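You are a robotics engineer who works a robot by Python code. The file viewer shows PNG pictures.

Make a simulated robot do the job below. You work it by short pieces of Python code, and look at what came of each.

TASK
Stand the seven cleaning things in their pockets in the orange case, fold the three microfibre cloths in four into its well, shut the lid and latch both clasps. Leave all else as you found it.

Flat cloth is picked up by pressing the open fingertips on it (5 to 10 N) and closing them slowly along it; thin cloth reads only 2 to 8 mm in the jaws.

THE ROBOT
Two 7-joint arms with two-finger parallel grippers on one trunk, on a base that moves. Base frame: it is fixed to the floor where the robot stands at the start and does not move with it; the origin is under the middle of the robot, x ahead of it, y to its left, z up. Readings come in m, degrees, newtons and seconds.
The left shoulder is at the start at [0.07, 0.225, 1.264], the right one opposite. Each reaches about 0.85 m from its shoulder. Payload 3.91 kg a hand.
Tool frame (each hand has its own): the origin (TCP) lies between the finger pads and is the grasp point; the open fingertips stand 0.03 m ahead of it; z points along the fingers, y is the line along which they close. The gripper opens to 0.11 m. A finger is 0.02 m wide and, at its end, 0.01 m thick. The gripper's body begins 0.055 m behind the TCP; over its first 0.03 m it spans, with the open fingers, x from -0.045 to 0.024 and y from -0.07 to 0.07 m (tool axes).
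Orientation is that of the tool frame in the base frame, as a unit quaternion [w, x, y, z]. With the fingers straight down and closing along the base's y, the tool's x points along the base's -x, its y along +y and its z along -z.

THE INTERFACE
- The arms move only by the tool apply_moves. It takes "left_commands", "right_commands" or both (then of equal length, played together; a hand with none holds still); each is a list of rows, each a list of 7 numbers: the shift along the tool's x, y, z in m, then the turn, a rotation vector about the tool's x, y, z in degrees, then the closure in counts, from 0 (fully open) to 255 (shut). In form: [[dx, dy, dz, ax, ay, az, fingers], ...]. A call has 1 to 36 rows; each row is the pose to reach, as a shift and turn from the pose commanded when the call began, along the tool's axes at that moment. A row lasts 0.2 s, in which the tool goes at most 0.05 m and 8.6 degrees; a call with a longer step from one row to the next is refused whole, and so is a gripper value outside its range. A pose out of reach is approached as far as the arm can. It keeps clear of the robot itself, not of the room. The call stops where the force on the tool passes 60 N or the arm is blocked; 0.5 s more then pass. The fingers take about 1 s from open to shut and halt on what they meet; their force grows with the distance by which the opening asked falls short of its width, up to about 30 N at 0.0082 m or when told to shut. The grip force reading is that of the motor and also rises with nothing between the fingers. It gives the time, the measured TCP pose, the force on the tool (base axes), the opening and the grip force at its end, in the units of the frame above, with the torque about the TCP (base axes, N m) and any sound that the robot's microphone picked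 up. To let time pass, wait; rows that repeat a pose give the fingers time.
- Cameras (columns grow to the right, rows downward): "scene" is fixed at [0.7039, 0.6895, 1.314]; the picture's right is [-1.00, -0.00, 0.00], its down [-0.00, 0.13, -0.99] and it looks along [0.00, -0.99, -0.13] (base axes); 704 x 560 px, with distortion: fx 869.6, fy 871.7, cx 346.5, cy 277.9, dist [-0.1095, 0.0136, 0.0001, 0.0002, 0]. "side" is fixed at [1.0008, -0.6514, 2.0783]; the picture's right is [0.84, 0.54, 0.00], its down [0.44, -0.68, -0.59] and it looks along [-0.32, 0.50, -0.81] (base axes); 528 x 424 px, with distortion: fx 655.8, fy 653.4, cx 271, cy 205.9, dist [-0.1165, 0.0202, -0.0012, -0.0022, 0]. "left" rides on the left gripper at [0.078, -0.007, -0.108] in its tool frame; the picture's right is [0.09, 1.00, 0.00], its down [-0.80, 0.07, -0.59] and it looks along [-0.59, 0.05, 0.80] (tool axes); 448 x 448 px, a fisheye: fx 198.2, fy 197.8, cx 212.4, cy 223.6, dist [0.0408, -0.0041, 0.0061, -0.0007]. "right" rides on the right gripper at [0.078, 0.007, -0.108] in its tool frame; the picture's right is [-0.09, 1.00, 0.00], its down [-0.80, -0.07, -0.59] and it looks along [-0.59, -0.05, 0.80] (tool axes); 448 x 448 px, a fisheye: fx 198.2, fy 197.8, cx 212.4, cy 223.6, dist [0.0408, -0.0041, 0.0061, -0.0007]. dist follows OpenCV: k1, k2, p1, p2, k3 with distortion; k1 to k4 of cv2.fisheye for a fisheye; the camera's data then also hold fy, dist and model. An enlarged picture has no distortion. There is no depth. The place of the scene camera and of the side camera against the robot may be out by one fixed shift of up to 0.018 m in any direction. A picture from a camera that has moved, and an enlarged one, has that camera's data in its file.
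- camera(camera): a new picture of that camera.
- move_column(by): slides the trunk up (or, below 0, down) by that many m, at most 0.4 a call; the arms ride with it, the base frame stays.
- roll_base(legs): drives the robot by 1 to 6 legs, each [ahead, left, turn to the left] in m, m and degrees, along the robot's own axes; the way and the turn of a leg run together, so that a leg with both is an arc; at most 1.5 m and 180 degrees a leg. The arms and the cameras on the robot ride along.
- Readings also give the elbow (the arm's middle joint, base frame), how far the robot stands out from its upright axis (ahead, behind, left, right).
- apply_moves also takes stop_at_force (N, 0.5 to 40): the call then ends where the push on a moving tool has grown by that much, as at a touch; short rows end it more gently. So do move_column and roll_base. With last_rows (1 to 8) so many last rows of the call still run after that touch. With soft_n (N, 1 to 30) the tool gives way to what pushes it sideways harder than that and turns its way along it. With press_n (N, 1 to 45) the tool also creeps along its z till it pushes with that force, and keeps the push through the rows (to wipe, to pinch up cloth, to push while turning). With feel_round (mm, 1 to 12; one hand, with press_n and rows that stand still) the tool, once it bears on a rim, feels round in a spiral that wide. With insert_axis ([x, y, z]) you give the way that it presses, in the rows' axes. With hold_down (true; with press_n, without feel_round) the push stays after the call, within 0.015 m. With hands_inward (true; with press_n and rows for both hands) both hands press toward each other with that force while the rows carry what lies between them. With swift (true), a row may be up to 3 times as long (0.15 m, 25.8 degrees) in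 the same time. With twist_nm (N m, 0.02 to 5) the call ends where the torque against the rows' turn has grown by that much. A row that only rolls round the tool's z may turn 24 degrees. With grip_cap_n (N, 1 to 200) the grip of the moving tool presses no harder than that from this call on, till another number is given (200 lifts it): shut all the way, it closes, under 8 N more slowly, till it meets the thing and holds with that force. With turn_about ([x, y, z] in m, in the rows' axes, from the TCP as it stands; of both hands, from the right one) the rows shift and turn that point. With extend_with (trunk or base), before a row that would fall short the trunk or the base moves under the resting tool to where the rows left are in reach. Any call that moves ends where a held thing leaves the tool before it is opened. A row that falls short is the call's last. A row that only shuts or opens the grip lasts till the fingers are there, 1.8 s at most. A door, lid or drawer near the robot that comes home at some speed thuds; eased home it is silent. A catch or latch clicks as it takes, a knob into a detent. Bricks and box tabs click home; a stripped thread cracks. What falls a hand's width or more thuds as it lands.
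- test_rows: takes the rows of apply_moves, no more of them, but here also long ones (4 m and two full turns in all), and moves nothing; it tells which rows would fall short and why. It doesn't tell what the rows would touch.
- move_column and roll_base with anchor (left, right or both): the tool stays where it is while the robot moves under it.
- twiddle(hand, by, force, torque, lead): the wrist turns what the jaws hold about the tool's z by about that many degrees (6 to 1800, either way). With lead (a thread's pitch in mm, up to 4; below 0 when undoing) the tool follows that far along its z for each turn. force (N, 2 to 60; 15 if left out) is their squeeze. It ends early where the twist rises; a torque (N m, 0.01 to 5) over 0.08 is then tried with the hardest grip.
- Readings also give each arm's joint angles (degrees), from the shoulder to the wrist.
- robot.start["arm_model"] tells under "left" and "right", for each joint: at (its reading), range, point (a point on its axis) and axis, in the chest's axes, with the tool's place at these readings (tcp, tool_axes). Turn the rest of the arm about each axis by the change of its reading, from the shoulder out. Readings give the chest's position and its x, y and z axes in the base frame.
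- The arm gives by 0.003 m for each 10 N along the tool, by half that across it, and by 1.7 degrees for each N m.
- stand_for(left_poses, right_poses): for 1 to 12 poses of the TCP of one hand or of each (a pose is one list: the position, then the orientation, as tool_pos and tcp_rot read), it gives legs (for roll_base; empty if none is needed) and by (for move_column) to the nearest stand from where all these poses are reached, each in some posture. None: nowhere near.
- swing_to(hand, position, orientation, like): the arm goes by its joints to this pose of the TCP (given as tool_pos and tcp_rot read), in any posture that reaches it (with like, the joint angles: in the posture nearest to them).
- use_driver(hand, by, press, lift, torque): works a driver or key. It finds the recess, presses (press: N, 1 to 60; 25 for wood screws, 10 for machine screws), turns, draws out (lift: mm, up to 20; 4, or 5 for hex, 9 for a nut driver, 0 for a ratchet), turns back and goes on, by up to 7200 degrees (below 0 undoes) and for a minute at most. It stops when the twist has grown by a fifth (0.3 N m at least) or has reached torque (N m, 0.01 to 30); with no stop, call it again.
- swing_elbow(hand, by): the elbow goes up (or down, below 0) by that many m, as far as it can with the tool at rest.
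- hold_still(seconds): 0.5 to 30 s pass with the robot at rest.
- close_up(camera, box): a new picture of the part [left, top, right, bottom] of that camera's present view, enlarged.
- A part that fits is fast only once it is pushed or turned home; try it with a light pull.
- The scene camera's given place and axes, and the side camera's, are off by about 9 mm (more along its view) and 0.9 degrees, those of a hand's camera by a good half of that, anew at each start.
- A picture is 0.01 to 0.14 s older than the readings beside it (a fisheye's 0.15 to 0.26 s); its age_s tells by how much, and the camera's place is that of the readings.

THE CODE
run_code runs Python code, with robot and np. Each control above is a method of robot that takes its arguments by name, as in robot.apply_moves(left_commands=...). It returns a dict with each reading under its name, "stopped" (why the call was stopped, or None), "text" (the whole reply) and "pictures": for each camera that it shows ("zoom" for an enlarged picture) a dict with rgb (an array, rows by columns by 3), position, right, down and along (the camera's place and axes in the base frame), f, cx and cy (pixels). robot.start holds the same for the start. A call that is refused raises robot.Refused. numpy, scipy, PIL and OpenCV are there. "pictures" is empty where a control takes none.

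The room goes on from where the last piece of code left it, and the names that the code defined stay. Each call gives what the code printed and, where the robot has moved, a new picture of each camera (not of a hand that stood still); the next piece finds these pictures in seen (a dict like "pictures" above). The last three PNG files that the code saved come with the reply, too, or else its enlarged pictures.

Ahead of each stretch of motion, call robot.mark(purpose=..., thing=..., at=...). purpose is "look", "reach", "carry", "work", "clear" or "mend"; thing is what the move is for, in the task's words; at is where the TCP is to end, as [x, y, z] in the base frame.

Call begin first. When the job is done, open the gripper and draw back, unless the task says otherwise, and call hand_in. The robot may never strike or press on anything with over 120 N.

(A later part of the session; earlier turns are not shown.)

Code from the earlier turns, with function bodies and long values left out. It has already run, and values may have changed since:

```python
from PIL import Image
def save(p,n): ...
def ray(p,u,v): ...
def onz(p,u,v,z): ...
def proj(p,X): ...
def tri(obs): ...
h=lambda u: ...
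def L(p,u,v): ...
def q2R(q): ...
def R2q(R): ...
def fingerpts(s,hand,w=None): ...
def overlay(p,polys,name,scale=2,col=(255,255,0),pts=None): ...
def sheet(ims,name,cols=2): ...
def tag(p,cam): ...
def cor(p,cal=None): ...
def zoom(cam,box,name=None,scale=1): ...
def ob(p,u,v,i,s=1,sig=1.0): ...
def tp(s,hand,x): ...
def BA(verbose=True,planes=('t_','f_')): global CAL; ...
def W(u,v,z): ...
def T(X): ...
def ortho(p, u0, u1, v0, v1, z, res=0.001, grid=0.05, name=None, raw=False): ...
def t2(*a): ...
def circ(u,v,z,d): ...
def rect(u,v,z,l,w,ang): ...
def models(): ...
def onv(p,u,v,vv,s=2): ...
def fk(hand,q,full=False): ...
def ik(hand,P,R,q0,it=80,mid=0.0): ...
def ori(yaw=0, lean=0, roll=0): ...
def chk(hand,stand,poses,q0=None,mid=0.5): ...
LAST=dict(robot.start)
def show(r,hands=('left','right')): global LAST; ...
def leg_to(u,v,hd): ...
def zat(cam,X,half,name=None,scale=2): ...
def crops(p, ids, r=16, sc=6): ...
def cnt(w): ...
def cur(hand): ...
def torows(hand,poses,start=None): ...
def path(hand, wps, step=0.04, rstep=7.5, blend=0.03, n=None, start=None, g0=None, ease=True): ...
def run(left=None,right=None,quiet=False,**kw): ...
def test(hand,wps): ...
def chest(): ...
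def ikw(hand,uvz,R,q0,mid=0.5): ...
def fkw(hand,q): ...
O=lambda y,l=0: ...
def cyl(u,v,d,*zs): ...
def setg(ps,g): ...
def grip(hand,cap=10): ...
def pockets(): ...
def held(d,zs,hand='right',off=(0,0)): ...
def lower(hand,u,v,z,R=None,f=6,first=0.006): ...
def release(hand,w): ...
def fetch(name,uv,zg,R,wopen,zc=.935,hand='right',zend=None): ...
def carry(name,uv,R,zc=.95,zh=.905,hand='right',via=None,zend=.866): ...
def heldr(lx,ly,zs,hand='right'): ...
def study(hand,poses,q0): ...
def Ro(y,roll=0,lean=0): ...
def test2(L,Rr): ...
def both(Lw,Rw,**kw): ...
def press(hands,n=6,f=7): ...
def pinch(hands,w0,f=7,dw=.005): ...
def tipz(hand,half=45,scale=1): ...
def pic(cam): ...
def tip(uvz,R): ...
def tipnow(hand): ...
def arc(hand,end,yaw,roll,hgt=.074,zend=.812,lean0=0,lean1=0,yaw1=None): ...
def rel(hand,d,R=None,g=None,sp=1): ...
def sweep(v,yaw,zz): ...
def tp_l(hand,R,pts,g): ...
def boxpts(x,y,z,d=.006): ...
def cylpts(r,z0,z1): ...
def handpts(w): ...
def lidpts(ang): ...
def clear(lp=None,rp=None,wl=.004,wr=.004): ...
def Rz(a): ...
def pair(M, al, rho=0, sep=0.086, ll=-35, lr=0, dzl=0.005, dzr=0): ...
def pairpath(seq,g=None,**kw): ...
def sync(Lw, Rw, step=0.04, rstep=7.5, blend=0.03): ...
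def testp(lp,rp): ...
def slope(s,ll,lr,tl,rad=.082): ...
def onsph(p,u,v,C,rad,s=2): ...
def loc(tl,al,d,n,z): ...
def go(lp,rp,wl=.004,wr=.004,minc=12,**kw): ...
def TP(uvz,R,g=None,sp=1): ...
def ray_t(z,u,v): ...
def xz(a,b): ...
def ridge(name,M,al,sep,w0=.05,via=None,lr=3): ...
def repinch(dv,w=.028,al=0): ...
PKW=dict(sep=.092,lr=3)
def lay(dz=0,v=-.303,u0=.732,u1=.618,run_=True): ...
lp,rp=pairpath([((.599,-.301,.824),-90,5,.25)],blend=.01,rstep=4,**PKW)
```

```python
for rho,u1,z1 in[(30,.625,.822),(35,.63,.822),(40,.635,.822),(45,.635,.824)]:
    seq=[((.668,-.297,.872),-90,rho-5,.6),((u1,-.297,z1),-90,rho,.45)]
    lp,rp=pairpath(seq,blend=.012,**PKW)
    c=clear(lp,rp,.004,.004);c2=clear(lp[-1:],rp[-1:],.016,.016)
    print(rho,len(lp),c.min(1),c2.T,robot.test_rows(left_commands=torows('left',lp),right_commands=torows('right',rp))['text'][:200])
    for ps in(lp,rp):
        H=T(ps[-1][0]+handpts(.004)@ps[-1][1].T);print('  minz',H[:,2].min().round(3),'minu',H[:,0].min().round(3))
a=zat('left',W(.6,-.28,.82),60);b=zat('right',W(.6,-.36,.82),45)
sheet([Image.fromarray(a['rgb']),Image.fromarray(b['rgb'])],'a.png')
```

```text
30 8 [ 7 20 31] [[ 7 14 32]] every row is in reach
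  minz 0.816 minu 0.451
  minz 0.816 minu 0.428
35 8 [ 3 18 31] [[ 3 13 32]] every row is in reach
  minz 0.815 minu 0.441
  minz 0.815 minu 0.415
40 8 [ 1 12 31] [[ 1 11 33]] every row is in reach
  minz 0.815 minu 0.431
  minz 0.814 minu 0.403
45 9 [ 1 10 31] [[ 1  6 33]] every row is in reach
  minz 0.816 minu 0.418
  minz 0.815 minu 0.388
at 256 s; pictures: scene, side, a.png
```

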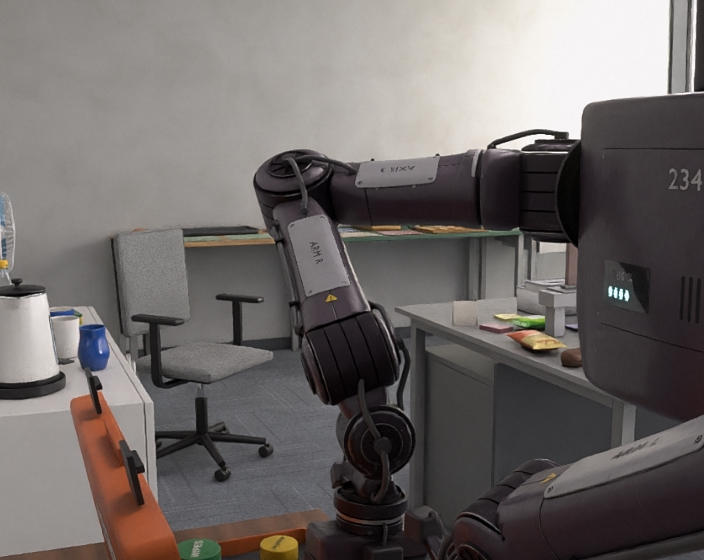

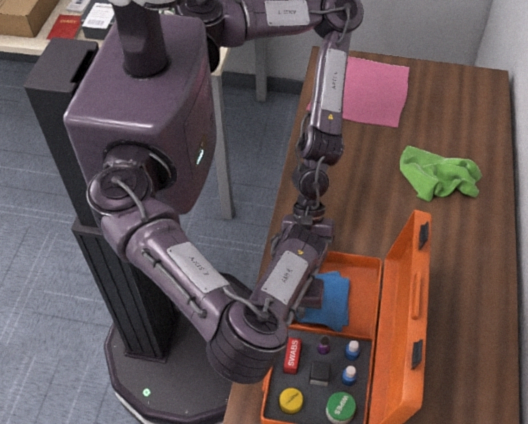

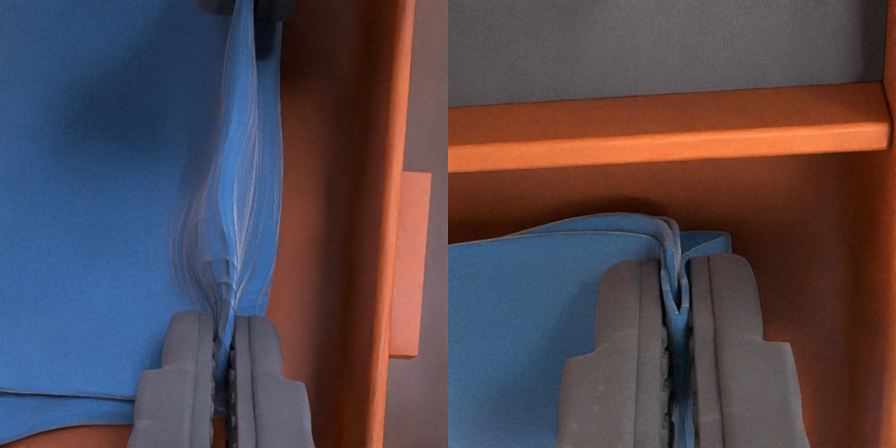

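```python
for rho,u1,z1 in[(25,.625,.822),(26,.632,.823),(28,.635,.825),(30,.64,.826),(30,.63,.828),(33,.64,.83)]:
    seq=[((.685,-.297,.885),-90,rho,.6),((u1,-.297,z1),-90,rho,.45)]
    lp,rp=pairpath(seq,blend=.012,**PKW)
    c=clear(lp,rp,.004,.004);c2=clear(lp[-1:],rp[-1:],.016,.016)
    print(rho,u1,z1,len(lp),c.min(1),c2.T,robot.test_rows(left_commands=torows('left',lp),right_commands=torows('right',rp))['text'][:200])
```

```text
25 0.625 0.822 10 [10 24 31] [[10 18 32]] every row is in reach
26 0.632 0.823 10 [ 8 26 31] [[ 8 24 32]] every row is in reach
28 0.635 0.825 9 [ 7 24 31] [[ 7 24 32]] every row is in reach
30 0.64 0.826 9 [ 4 21 31] [[ 4 21 32]] every row is in reach
30 0.63 0.828 9 [ 9 27 31] [[ 9 21 32]] every row is in reach
33 0.64 0.83 9 [ 4 21 31] [[ 4 21 32]] every row is in reach
at 256 s; pictures: scene, side
```

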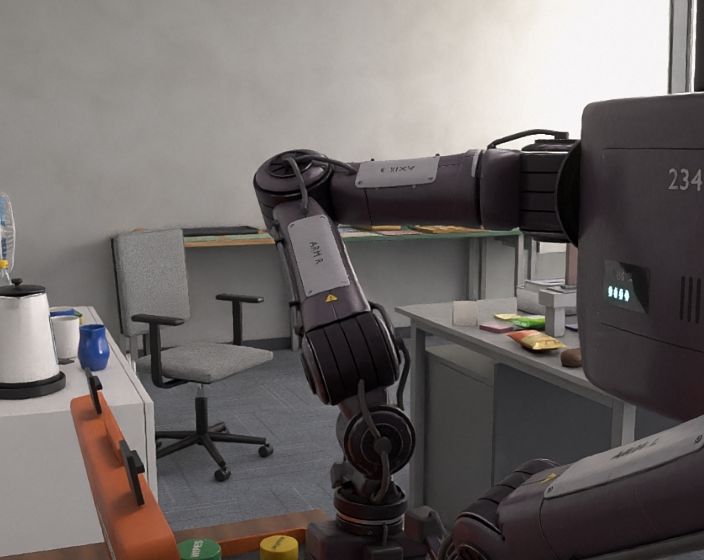

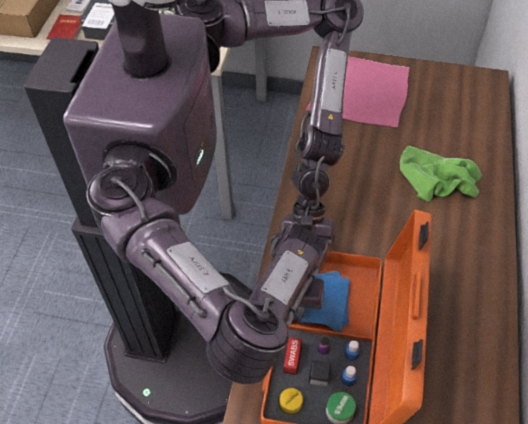

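```python
robot.mark(purpose='mend',thing='blue microfibre cloth',at=W(.69,-.345,.93).tolist())
seq=[((.64,-.300,.875),-90,20,.6),((.705,-.297,.905),-90,32,.6)]
lp,rp=pairpath(seq,blend=.015,**PKW)
go(lp,rp,minc=9)
a=zat('left',W(.70,-.28,.85),90);b=zat('right',W(.70,-.35,.85),90)
sheet([Image.fromarray(a['rgb']).resize((896,896)),Image.fromarray(b['rgb']).resize((896,896))],'a.png')
zat('side',W(.69,-.29,.84),55,'b.png',2);
```

```text
rows 6 clear [25 25 32]
l uvz [ 0.6919 -0.2339  0.9313] z-ax [ 0.43  -0.58  -0.692] y-ang -179.9 F [-1.5 -0.8 -3.1] w 0.0035 g 3.2 q [  89   36 -122  119  -13  -29 -131] el [0.58 0.18 1.25]
r uvz [ 0.6896 -0.3453  0.9298] z-ax [ 0.524  0.058 -0.85 ] y-ang 179.8 F [-0.9  0.6 -1.3] w 0.0037 g 29.4 q [  98   45 -122  127  -53  -41   72] el [ 0.55 -0.63  1.28]
{'clock': 258.2, "left joints allow a turn about the tool's z of": [60.0, -360.0], "right joints allow a turn about the tool's z of": [110.0, -250.0]} chest z 1.2629
at 259 s; pictures: scene, right, left, side, a.png, b.png
```

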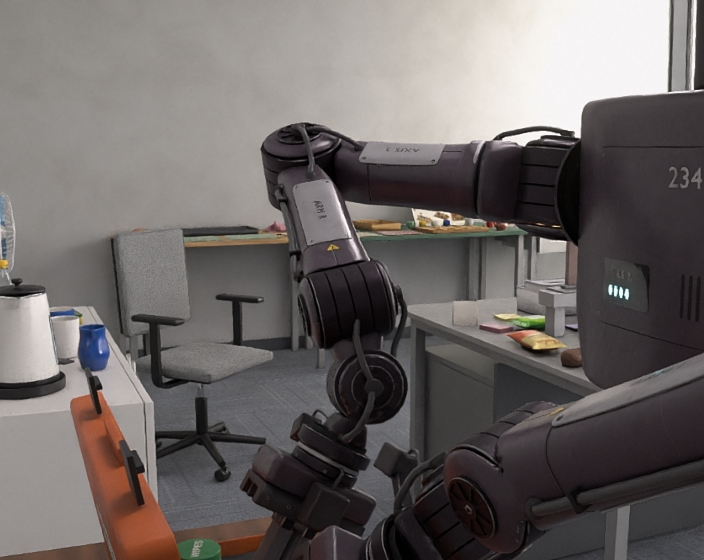

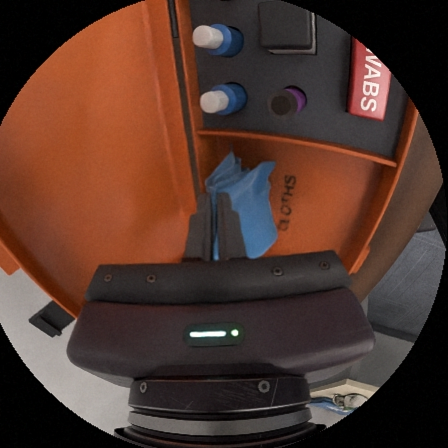

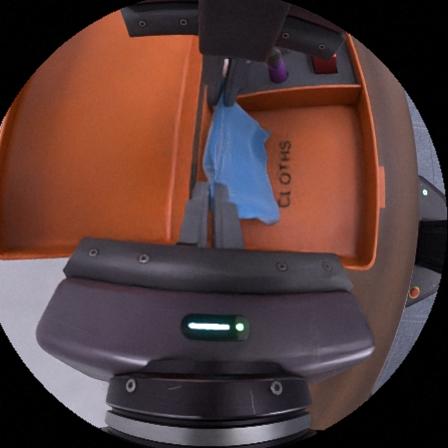

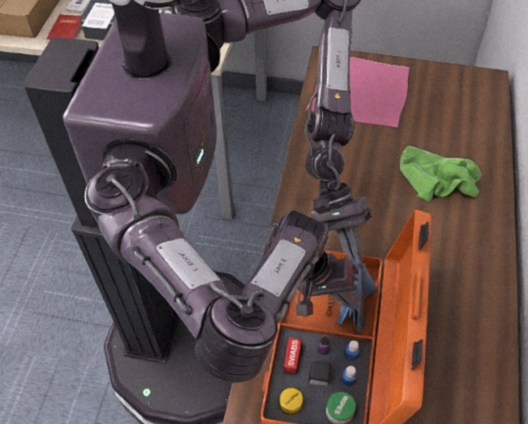

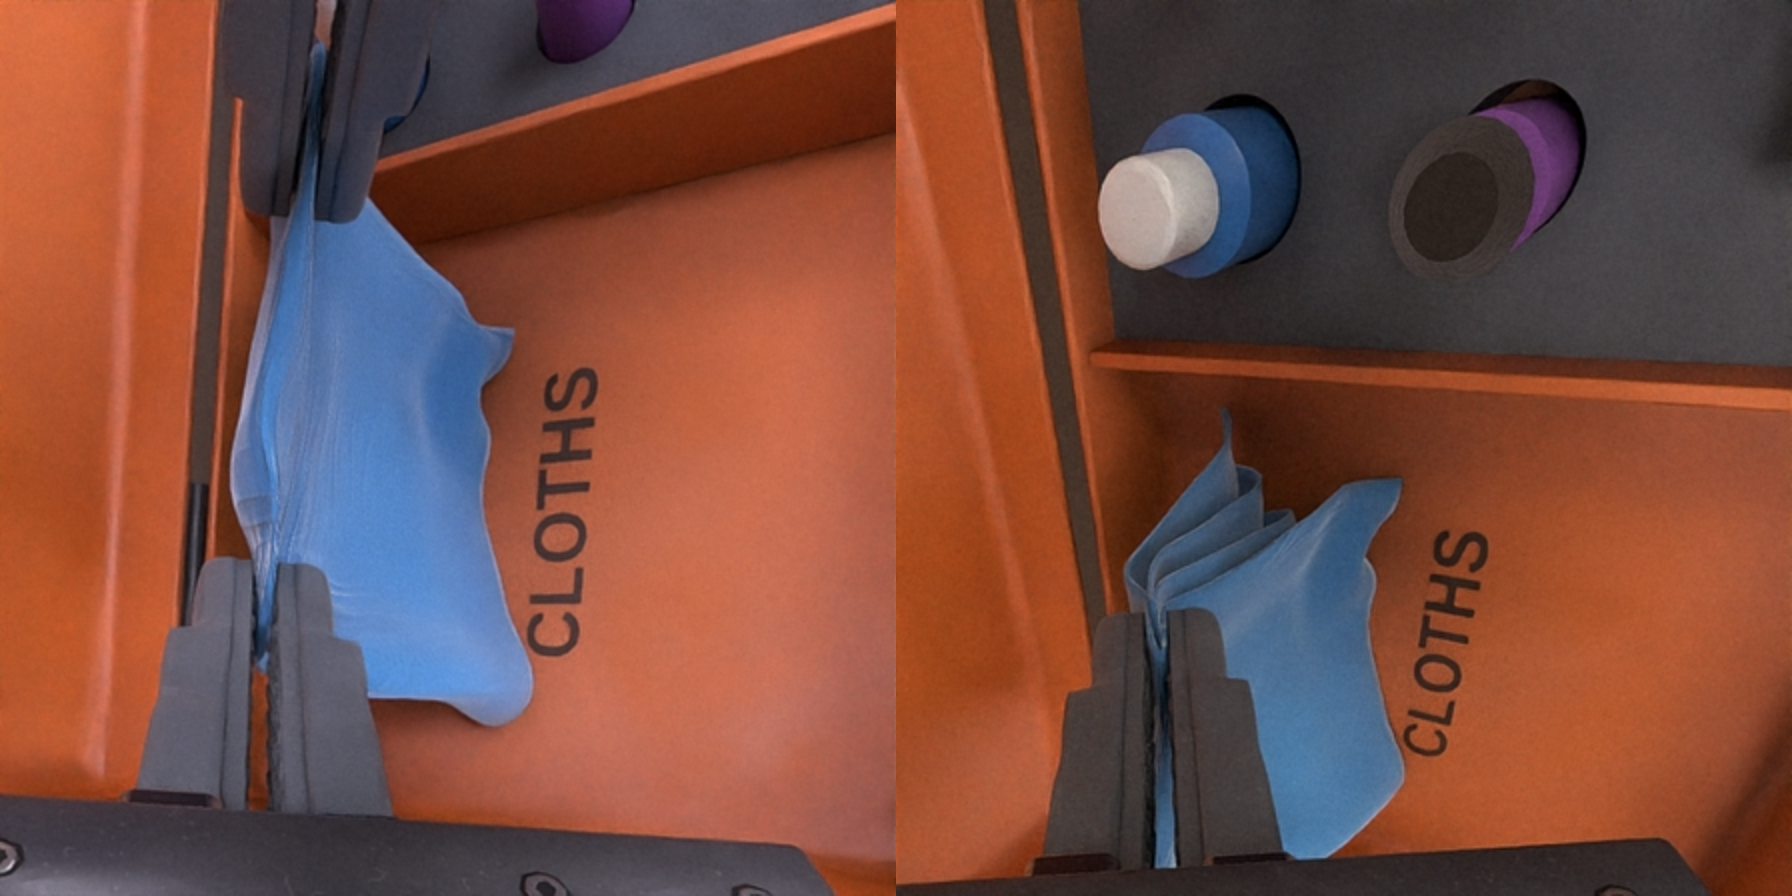

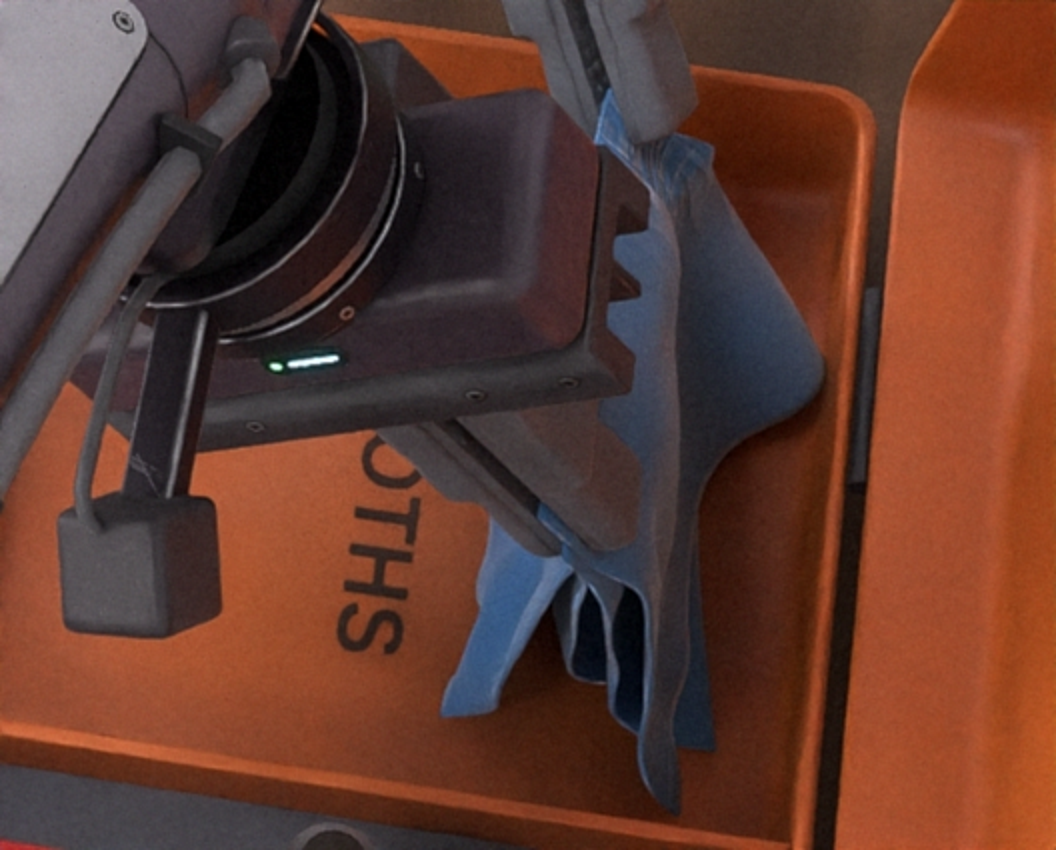

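```python
def combseq(dz=0,v=-.293,u1=.684,r1=0):
    return [((.60,v,.905),-90,0,.6),((.655,v,.85+dz*.6),-90,r1,.5),((u1,v,.825+dz),-90,r1,.4)]
pre=[((.665,-.297,.965),-90,20),((.55,-.293,.975),-90,5),((.515,-.293,.925),-90,0,.7)]
for u1,r1 in[(.684,0),(.68,-3),(.675,-6),(.67,-10),(.69,3),(.665,-13)]:
    lp,rp=pairpath(pre+combseq(0,-.293,u1,r1),blend=.015,**PKW)
    c=clear(lp,rp);c2=clear(lp[-1:],rp[-1:],.016,.016)
    print(u1,r1,len(lp),c.min(1),c.argmin(1),c2.T,robot.test_rows(left_commands=torows('left',lp),right_commands=torows('right',rp))['text'][:300])
print(LAST['text'][-900:])
```

```text
0.684 0 18 [17 34 32] [17 17  1] [[17 34 32]] every row is in reach
0.68 -3 18 [17 34 32] [17 17  1] [[16 34 32]] every row is in reach
0.675 -6 17 [16 34 32] [16 16  1] [[16 34 32]] right hand would fall short: row 5 (row 5: joint 4, 5 at its end (1 is at the shoulder); short by 0.004 m and 0.0 degrees; another posture of the arm reaches the last pose; with extend_with the robot looks for a place from which the rows are in reach)
0.67 -10 17 [15 29 32] [16 16  1] [[14 29 32]] right hand would fall short: row 5 (row 5: joint 4, 5 at its end (1 is at the shoulder); short by 0.004 m and 0.0 degrees; another posture of the arm reaches the last pose; with extend_with the robot looks for a place from which the rows are in reach)
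0.69 3 18 [17 34 32] [17 17  1] [[16 34 32]] every row is in reach
0.665 -13 17 [14 21 32] [16 16  1] [[14 21 32]] right hand would fall short: row 5 (row 5: joint 4, 5 at its end (1 is at the shoulder); short by 0.005 m and 1.0 degrees; another posture of the arm reaches the last pose; with extend_with the robot looks for a place from which the rows are in reach)
ist_force: [-1.1, -1.3, -3.1]
left_torque: [-0.15, -0.35, 0.21]
left_width: 0.0035
left_grasp_force: 3.2
left_joint angles: [89.4, 36.3, -121.9, 119.0, -13.0, -29.2, -130.6]
left_elbow: [0.468, 0.386, 1.25]
right_tool_pos: [0.7687, -0.0618, 0.9298]
right_tcp_rot: [-0.242, 0.801, -0.532, 0.129]
right_wrist_force: [-1.1, 0.2, -1.3]
right_torque: [0.11, -0.08, -0.14]
right_width: 0.0037
right_grasp_force: 29.4
right_joint angles: [97.9, 44.6, -121.5, 127.4, -53.2, -40.9, 72.1]
right_elbow: [0.743, -0.379, 1.284]
left joints allow a turn about the tool's z of: [60.0, -360.0]
right joints allow a turn about the tool's z of: [110.0, -250.0]
trunk travel left (down, up): [-0.758, 0.182]
robot x, y, heading: [0.3125, -0.0917, 21.4]
stands out: [0.47, 0.26, 0.46, 0.5]
chest position: [0.3171, -0.0926, 1.2629]
chest axes: [[0.9295, 0.3688, -0.0038], [-0.3688, 0.9295, 0.0004], [0.0037, 0.001, 1.0]]
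at 259 s; pictures: scene, side
```

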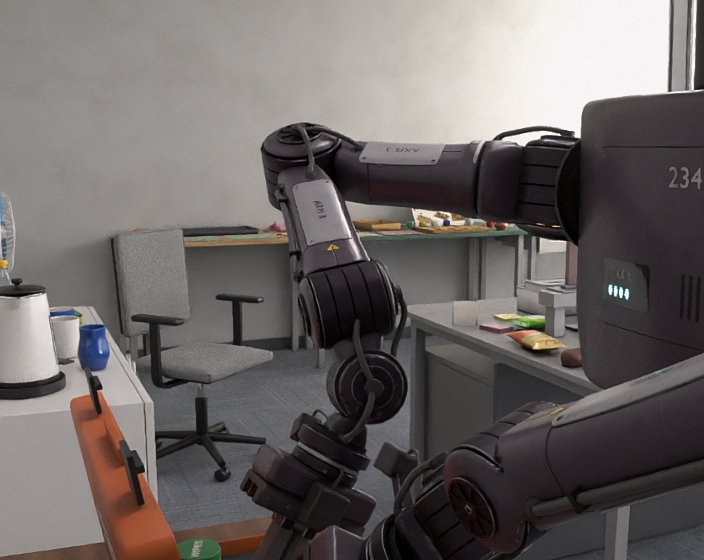

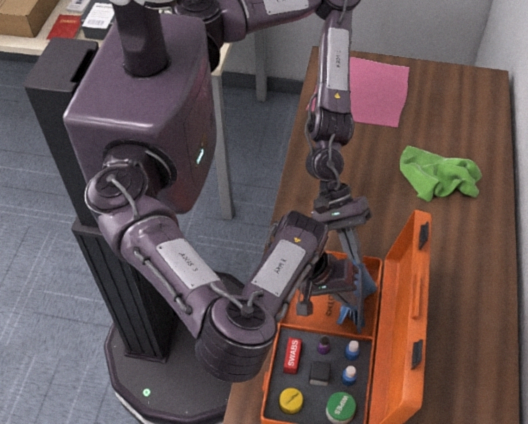

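```python
pre=[((.665,-.297,.955),-90,18),((.575,-.293,.96),-90,-3),((.52,-.293,.925),-90,-10,.7)]
def combseq(dz=0,v=-.293,u1=.688,r1=-10):
    return [((.60,v,.895),-90,-12,.6),((.655,v,.848+dz*.6),-90,r1-2,.5),((u1,v,.824+dz),-90,r1,.4)]
for u1,r1 in[(.688,-8),(.688,-12),(.688,-15),(.693,-10)]:
    lp,rp=pairpath(pre+combseq(0,-.293,u1,r1),blend=.015,**PKW)
    c=clear(lp,rp);c2=clear(lp[-1:],rp[-1:],.016,.016)
    print(u1,r1,len(lp),c.min(1),c.argmin(1),c2.T,robot.test_rows(left_commands=torows('left',lp),right_commands=torows('right',rp))['text'][:300])
```

```text
0.688 -8 18 [ 8 20 32] [17 17  1] [[ 8 20 32]] every row is in reach
0.688 -12 18 [ 2  3 32] [17 17  1] [[ 2  3 32]] every row is in reach
0.688 -15 18 [ 1  1 32] [17 17  1] [[ 1  1 32]] every row is in reach
0.693 -10 18 [ 1  7 32] [17 17  1] [[ 1  7 32]] every row is in reach
at 259 s; pictures: scene, side
```

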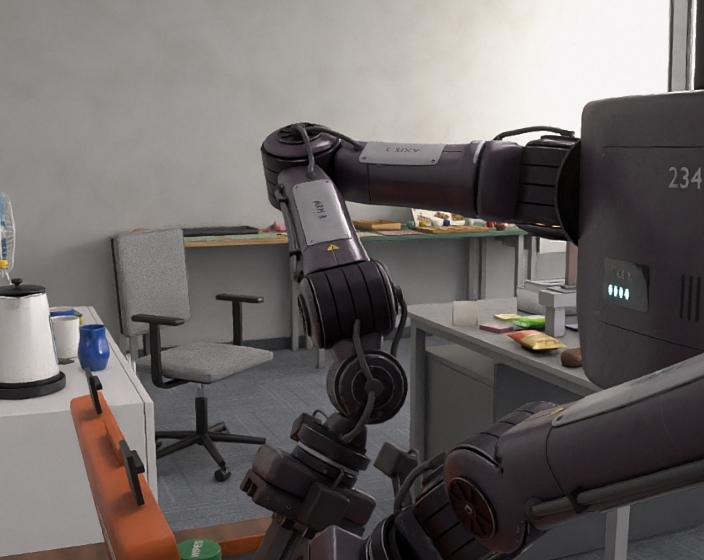

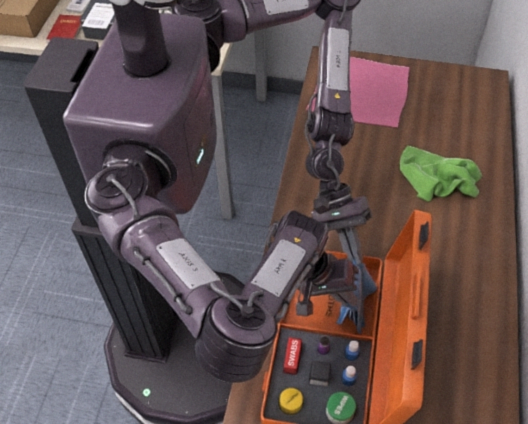

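```python
robot.mark(purpose='carry',thing='blue microfibre cloth',at=W(.605,-.34,.925).tolist())
lp,rp=pairpath(pre+[((.60,-.293,.895),-90,-12,.6)],blend=.015,**PKW)
go(lp,rp,minc=12)
def look3(X,h=90,hs=55):
    a=zat('left',W(*X),h);b=zat('right',W(X[0],X[1]-.06,X[2]),h)
    sheet([Image.fromarray(a['rgb']).resize((896,896)),Image.fromarray(b['rgb']).resize((896,896))],'a.png')
    return a,b,zat('side',W(*X),hs,'b.png',2)
look3((.58,-.29,.86));
```

```text
rows 12 clear [51 51 32]
l uvz [ 0.6057 -0.2297  0.9237] z-ax [-0.169 -0.574 -0.801] y-ang 179.9 F [-1.9 -2.  -2.4] w 0.0028 g 30.2 q [  90   35 -115  115  -35    7  -99] el [0.58 0.18 1.25]
r uvz [ 0.6065 -0.3401  0.9243] z-ax [-0.2    0.048 -0.979] y-ang -179.7 F [-1.9 -1.4  0. ] w 0.0035 g 29.7 q [ 102   38 -119  118  -66   10   77] el [ 0.57 -0.6   1.3 ]
{'clock': 261.6, "left joints allow a turn about the tool's z of": [90.0, -290.0], "right joints allow a turn about the tool's z of": [100.0, -260.0]} chest z 1.2623
at 262 s; pictures: scene, right, left, side, a.png, b.png
```

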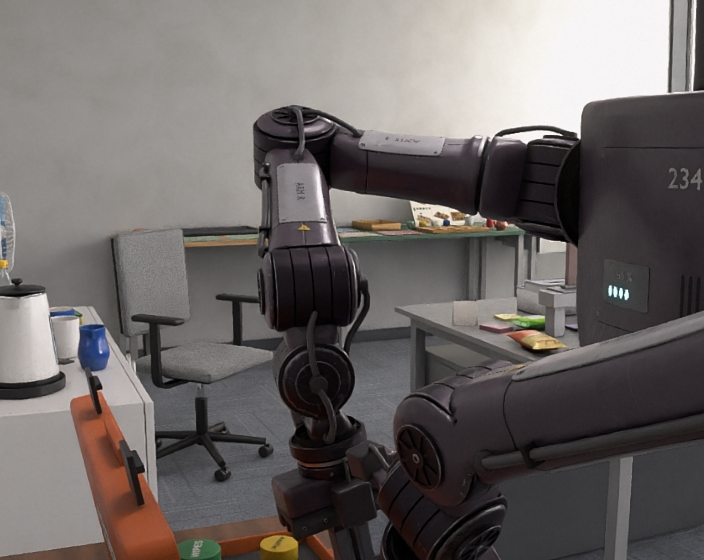

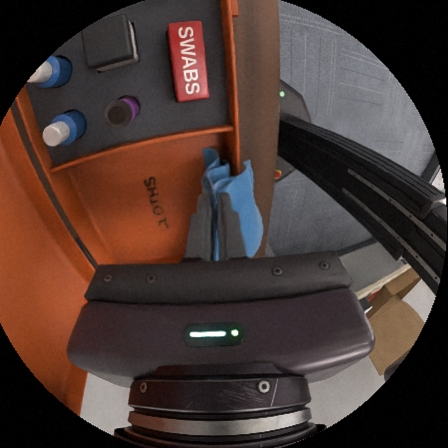

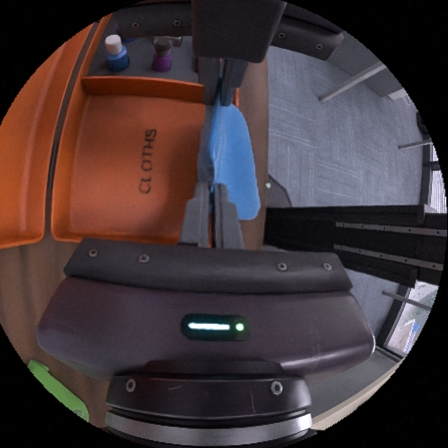

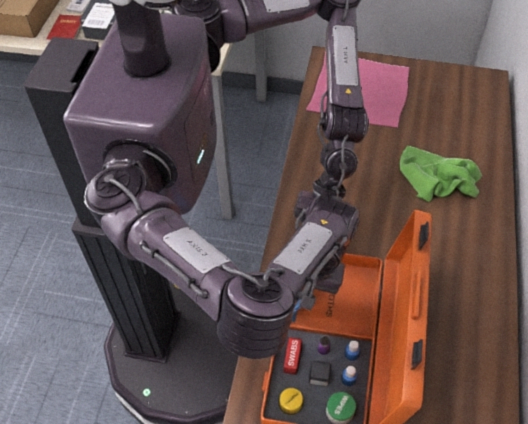

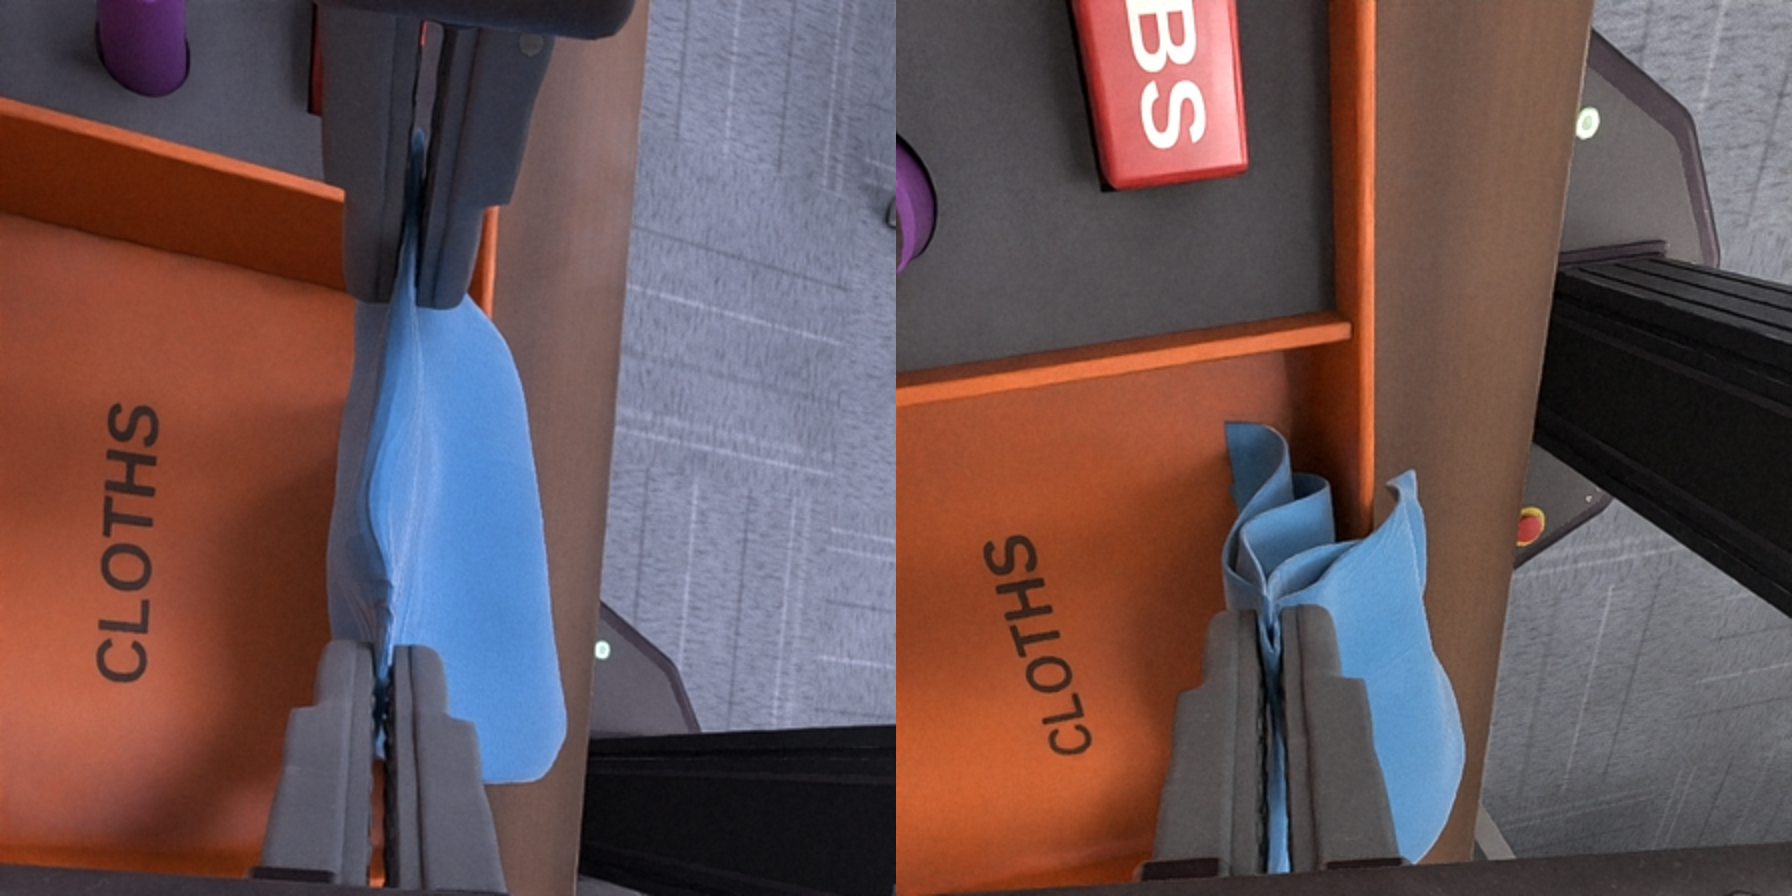

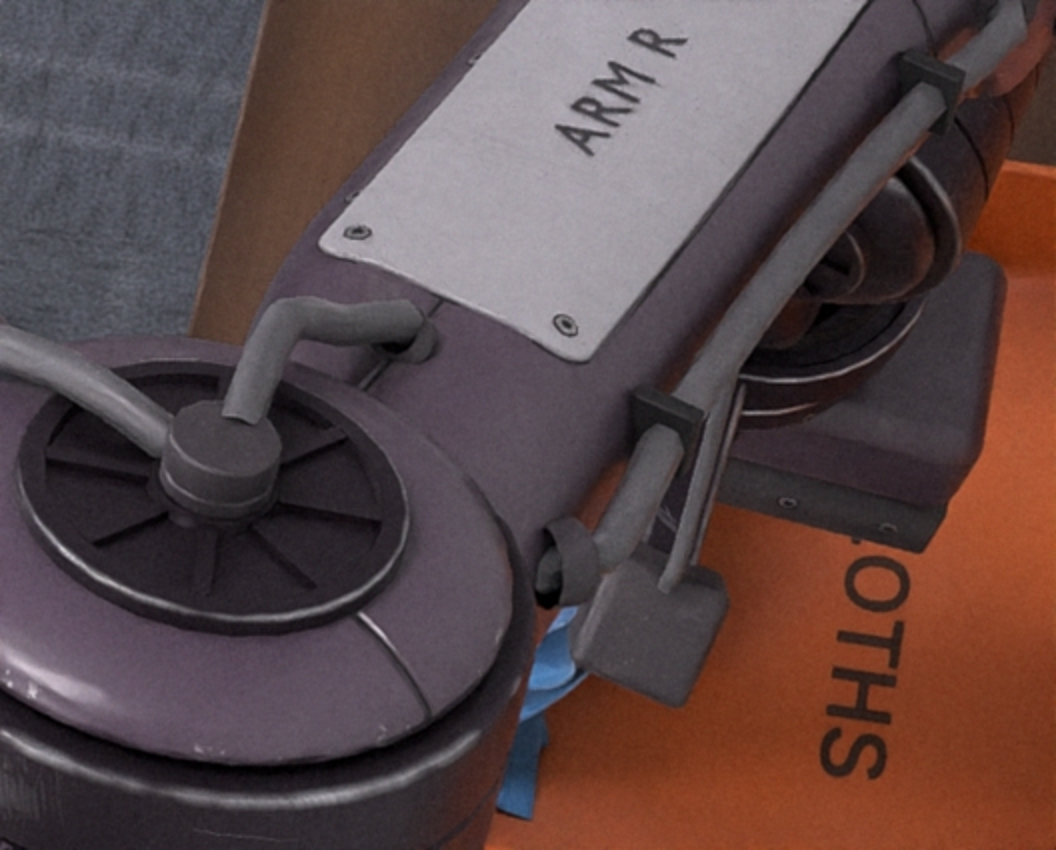

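```python
robot.mark(purpose='mend',thing='blue microfibre cloth',at=W(.59,-.34,.93).tolist())
pre=[((.565,-.293,.955),-90,-15),((.49,-.293,.97),-90,-24),((.485,-.293,.92),-90,-22,.6),((.585,-.293,.90),-90,-14,.6)]
lp,rp=pairpath(pre,blend=.012,**PKW)
print([T(p[0]+.03*p[1][:,2]).round(3) for p in rp])
go(lp,rp,minc=12)
look3((.57,-.29,.86));
```

```text
[array([ 0.586, -0.339,  0.919]), array([ 0.567, -0.339,  0.951]), array([ 0.531, -0.339,  0.962]), array([ 0.494, -0.339,  0.968]), array([ 0.488, -0.339,  0.949]), array([ 0.486, -0.339,  0.927]), array([ 0.5  , -0.339,  0.917]), array([ 0.523, -0.339,  0.912]), array([ 0.545, -0.339,  0.908]), array([ 0.568, -0.339,  0.903]), array([ 0.585, -0.339,  0.9  ])]
rows 11 clear [50 51 31]
l uvz [ 0.5911 -0.2308  0.9278] z-ax [-0.196 -0.57  -0.798] y-ang -179.9 F [-0.4 -1.2 -2.6] w 0.0028 g 30.2 q [  90   35 -115  117  -35    8  -97] el [0.58 0.18 1.25]
r uvz [ 0.5919 -0.3409  0.9292] z-ax [-0.248  0.056 -0.967] y-ang 179.9 F [ 1.5 -0.8 -1.2] w 0.0035 g 30.2 q [ 101   39 -118  119  -67   12   78] el [ 0.56 -0.61  1.3 ]
{'clock': 265.5, "left joints allow a turn about the tool's z of": [90.0, -280.0], "right joints allow a turn about the tool's z of": [90.0, -260.0]} chest z 1.2605
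at 266 s; pictures: scene, right, left, side, a.png, b.png
```

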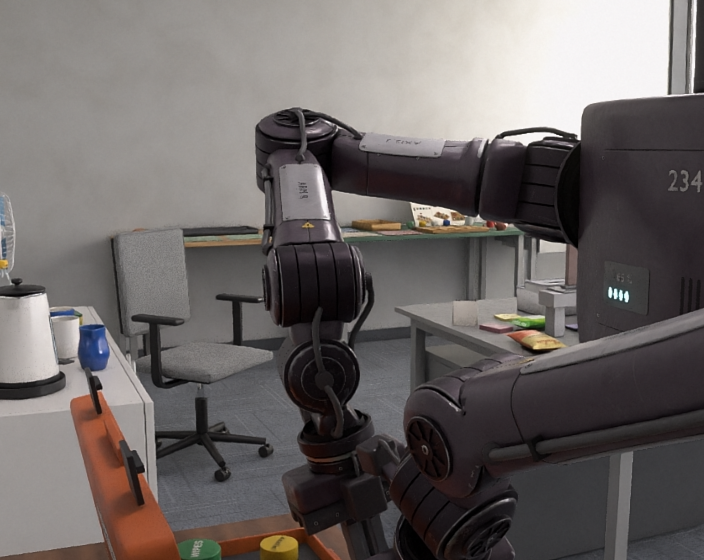

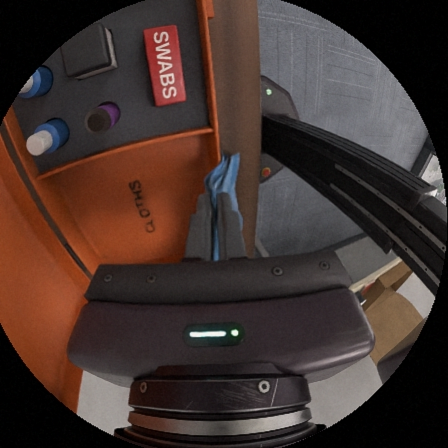

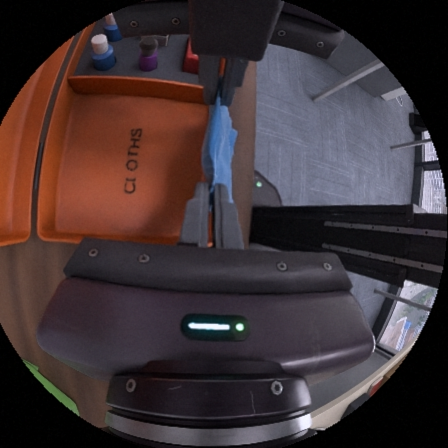

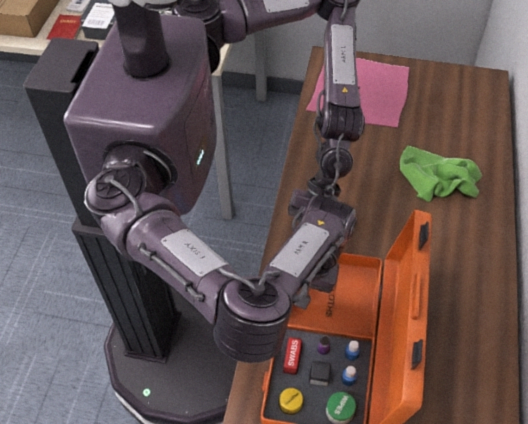

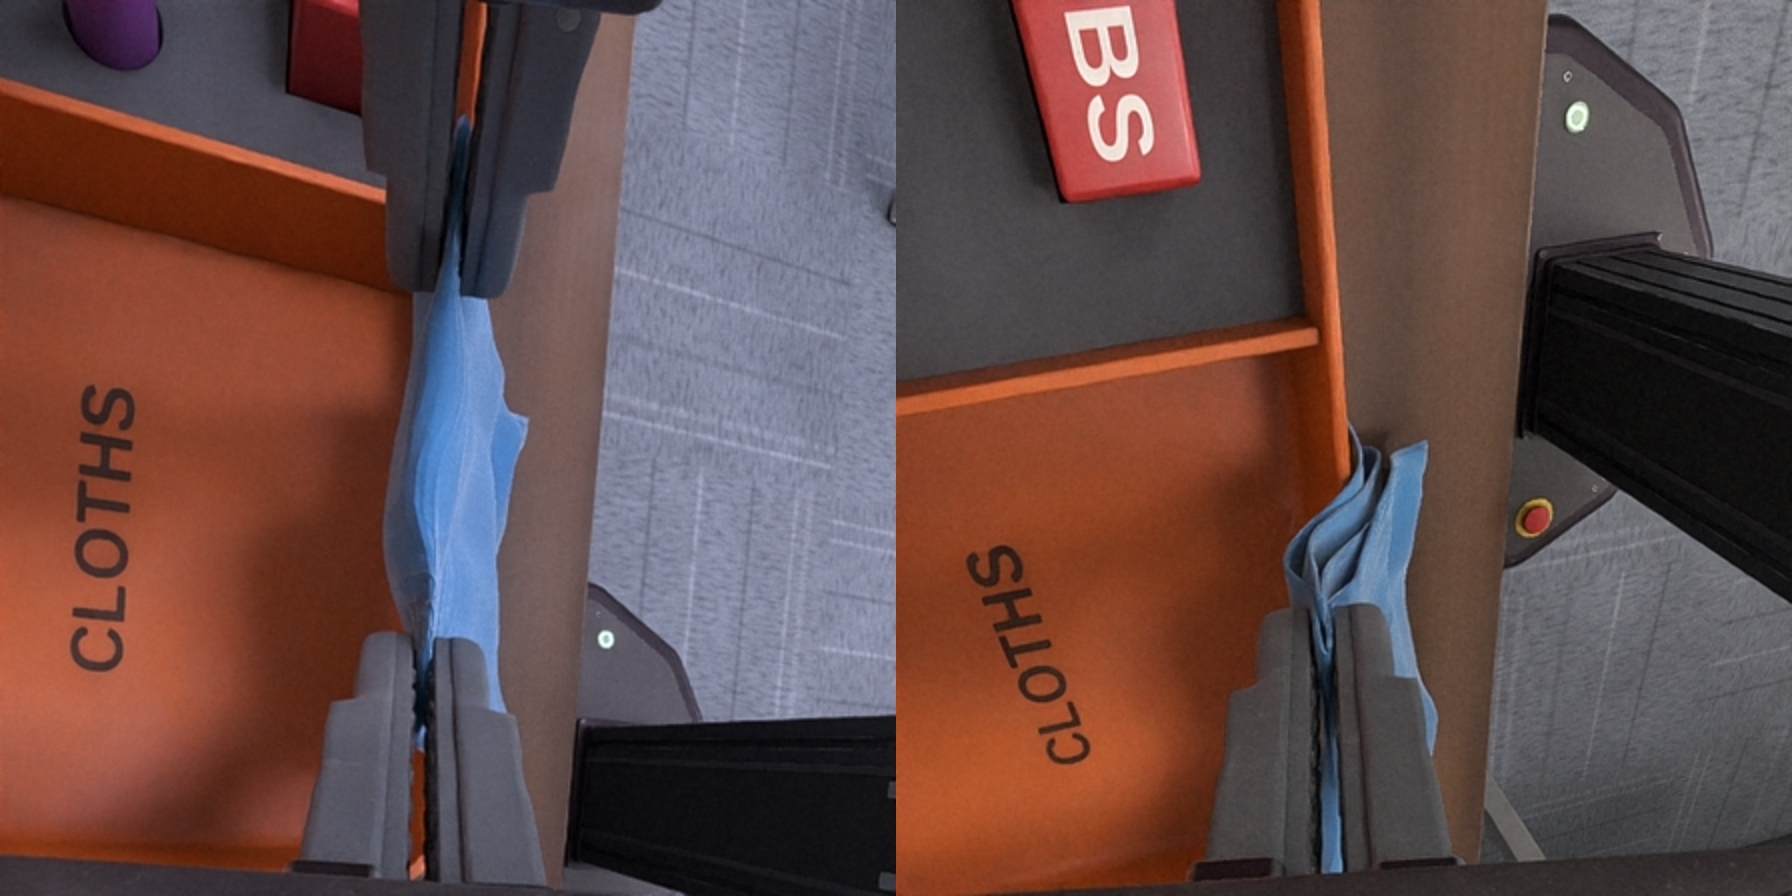

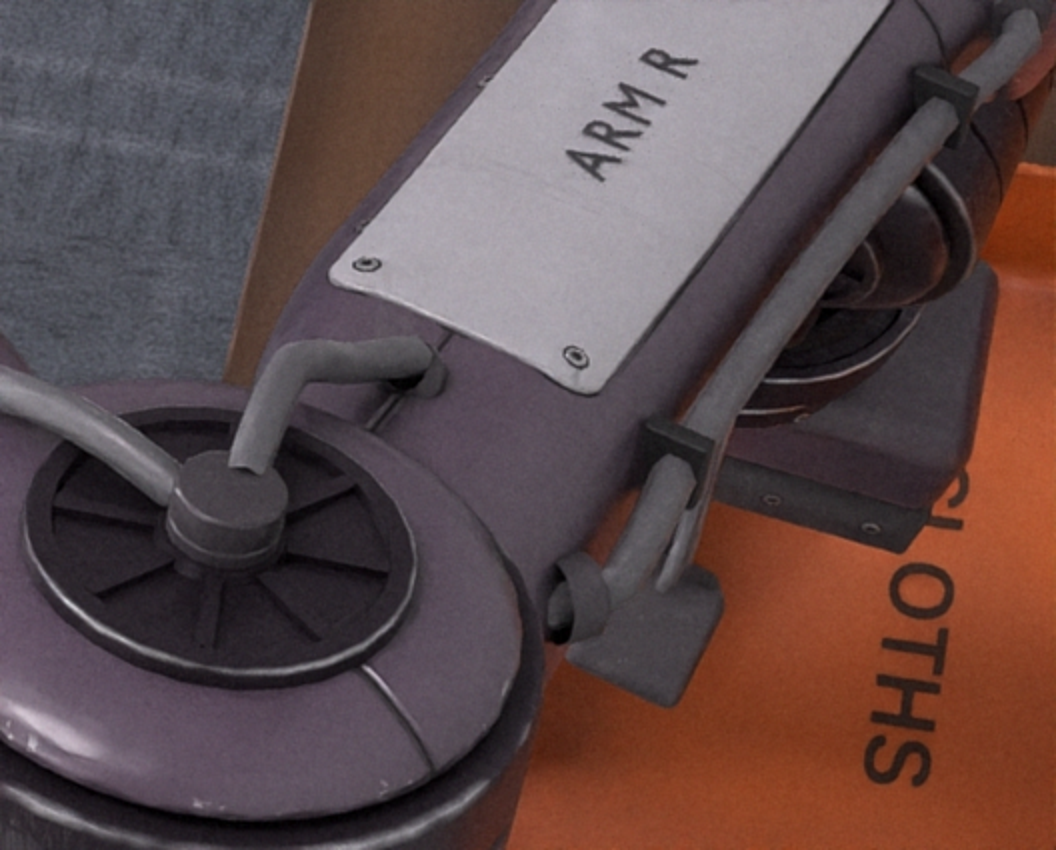

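```python
robot.mark(purpose='carry',thing='blue microfibre cloth',at=W(.689,-.34,.854).tolist())
seq=[((.615,-.293,.862),-90,-14,.6),((.64,-.293,.828),-90,-12,.5),((.686,-.293,.822),-90,-5,.35)]
lp,rp=pairpath(seq,blend=.012,**PKW)
go(lp,rp,minc=10)
look3((.635,-.29,.815),90,55);
```

```text
rows 8 clear [13 34 32]
l uvz [ 0.6879 -0.2294  0.8516] z-ax [-0.075 -0.575 -0.815] y-ang -179.9 F [-2.2 -1.4 -1.4] w 0.0028 g 30.3 q [  84   28 -118   95  -28   10 -111] el [0.6  0.14 1.22]
r uvz [ 0.6885 -0.3409  0.8518] z-ax [-0.084  0.047 -0.995] y-ang -179.9 F [-0.9 -0.2  0.2] w 0.0035 g 29.8 q [  93   30 -123   99  -58    4   67] el [ 0.59 -0.57  1.27]
{'clock': 268.5, "left joints allow a turn about the tool's z of": [80.0, -320.0], "right joints allow a turn about the tool's z of": [110.0, -250.0]} chest z 1.2605
at 268 s; pictures: scene, right, left, side, a.png, b.png
```

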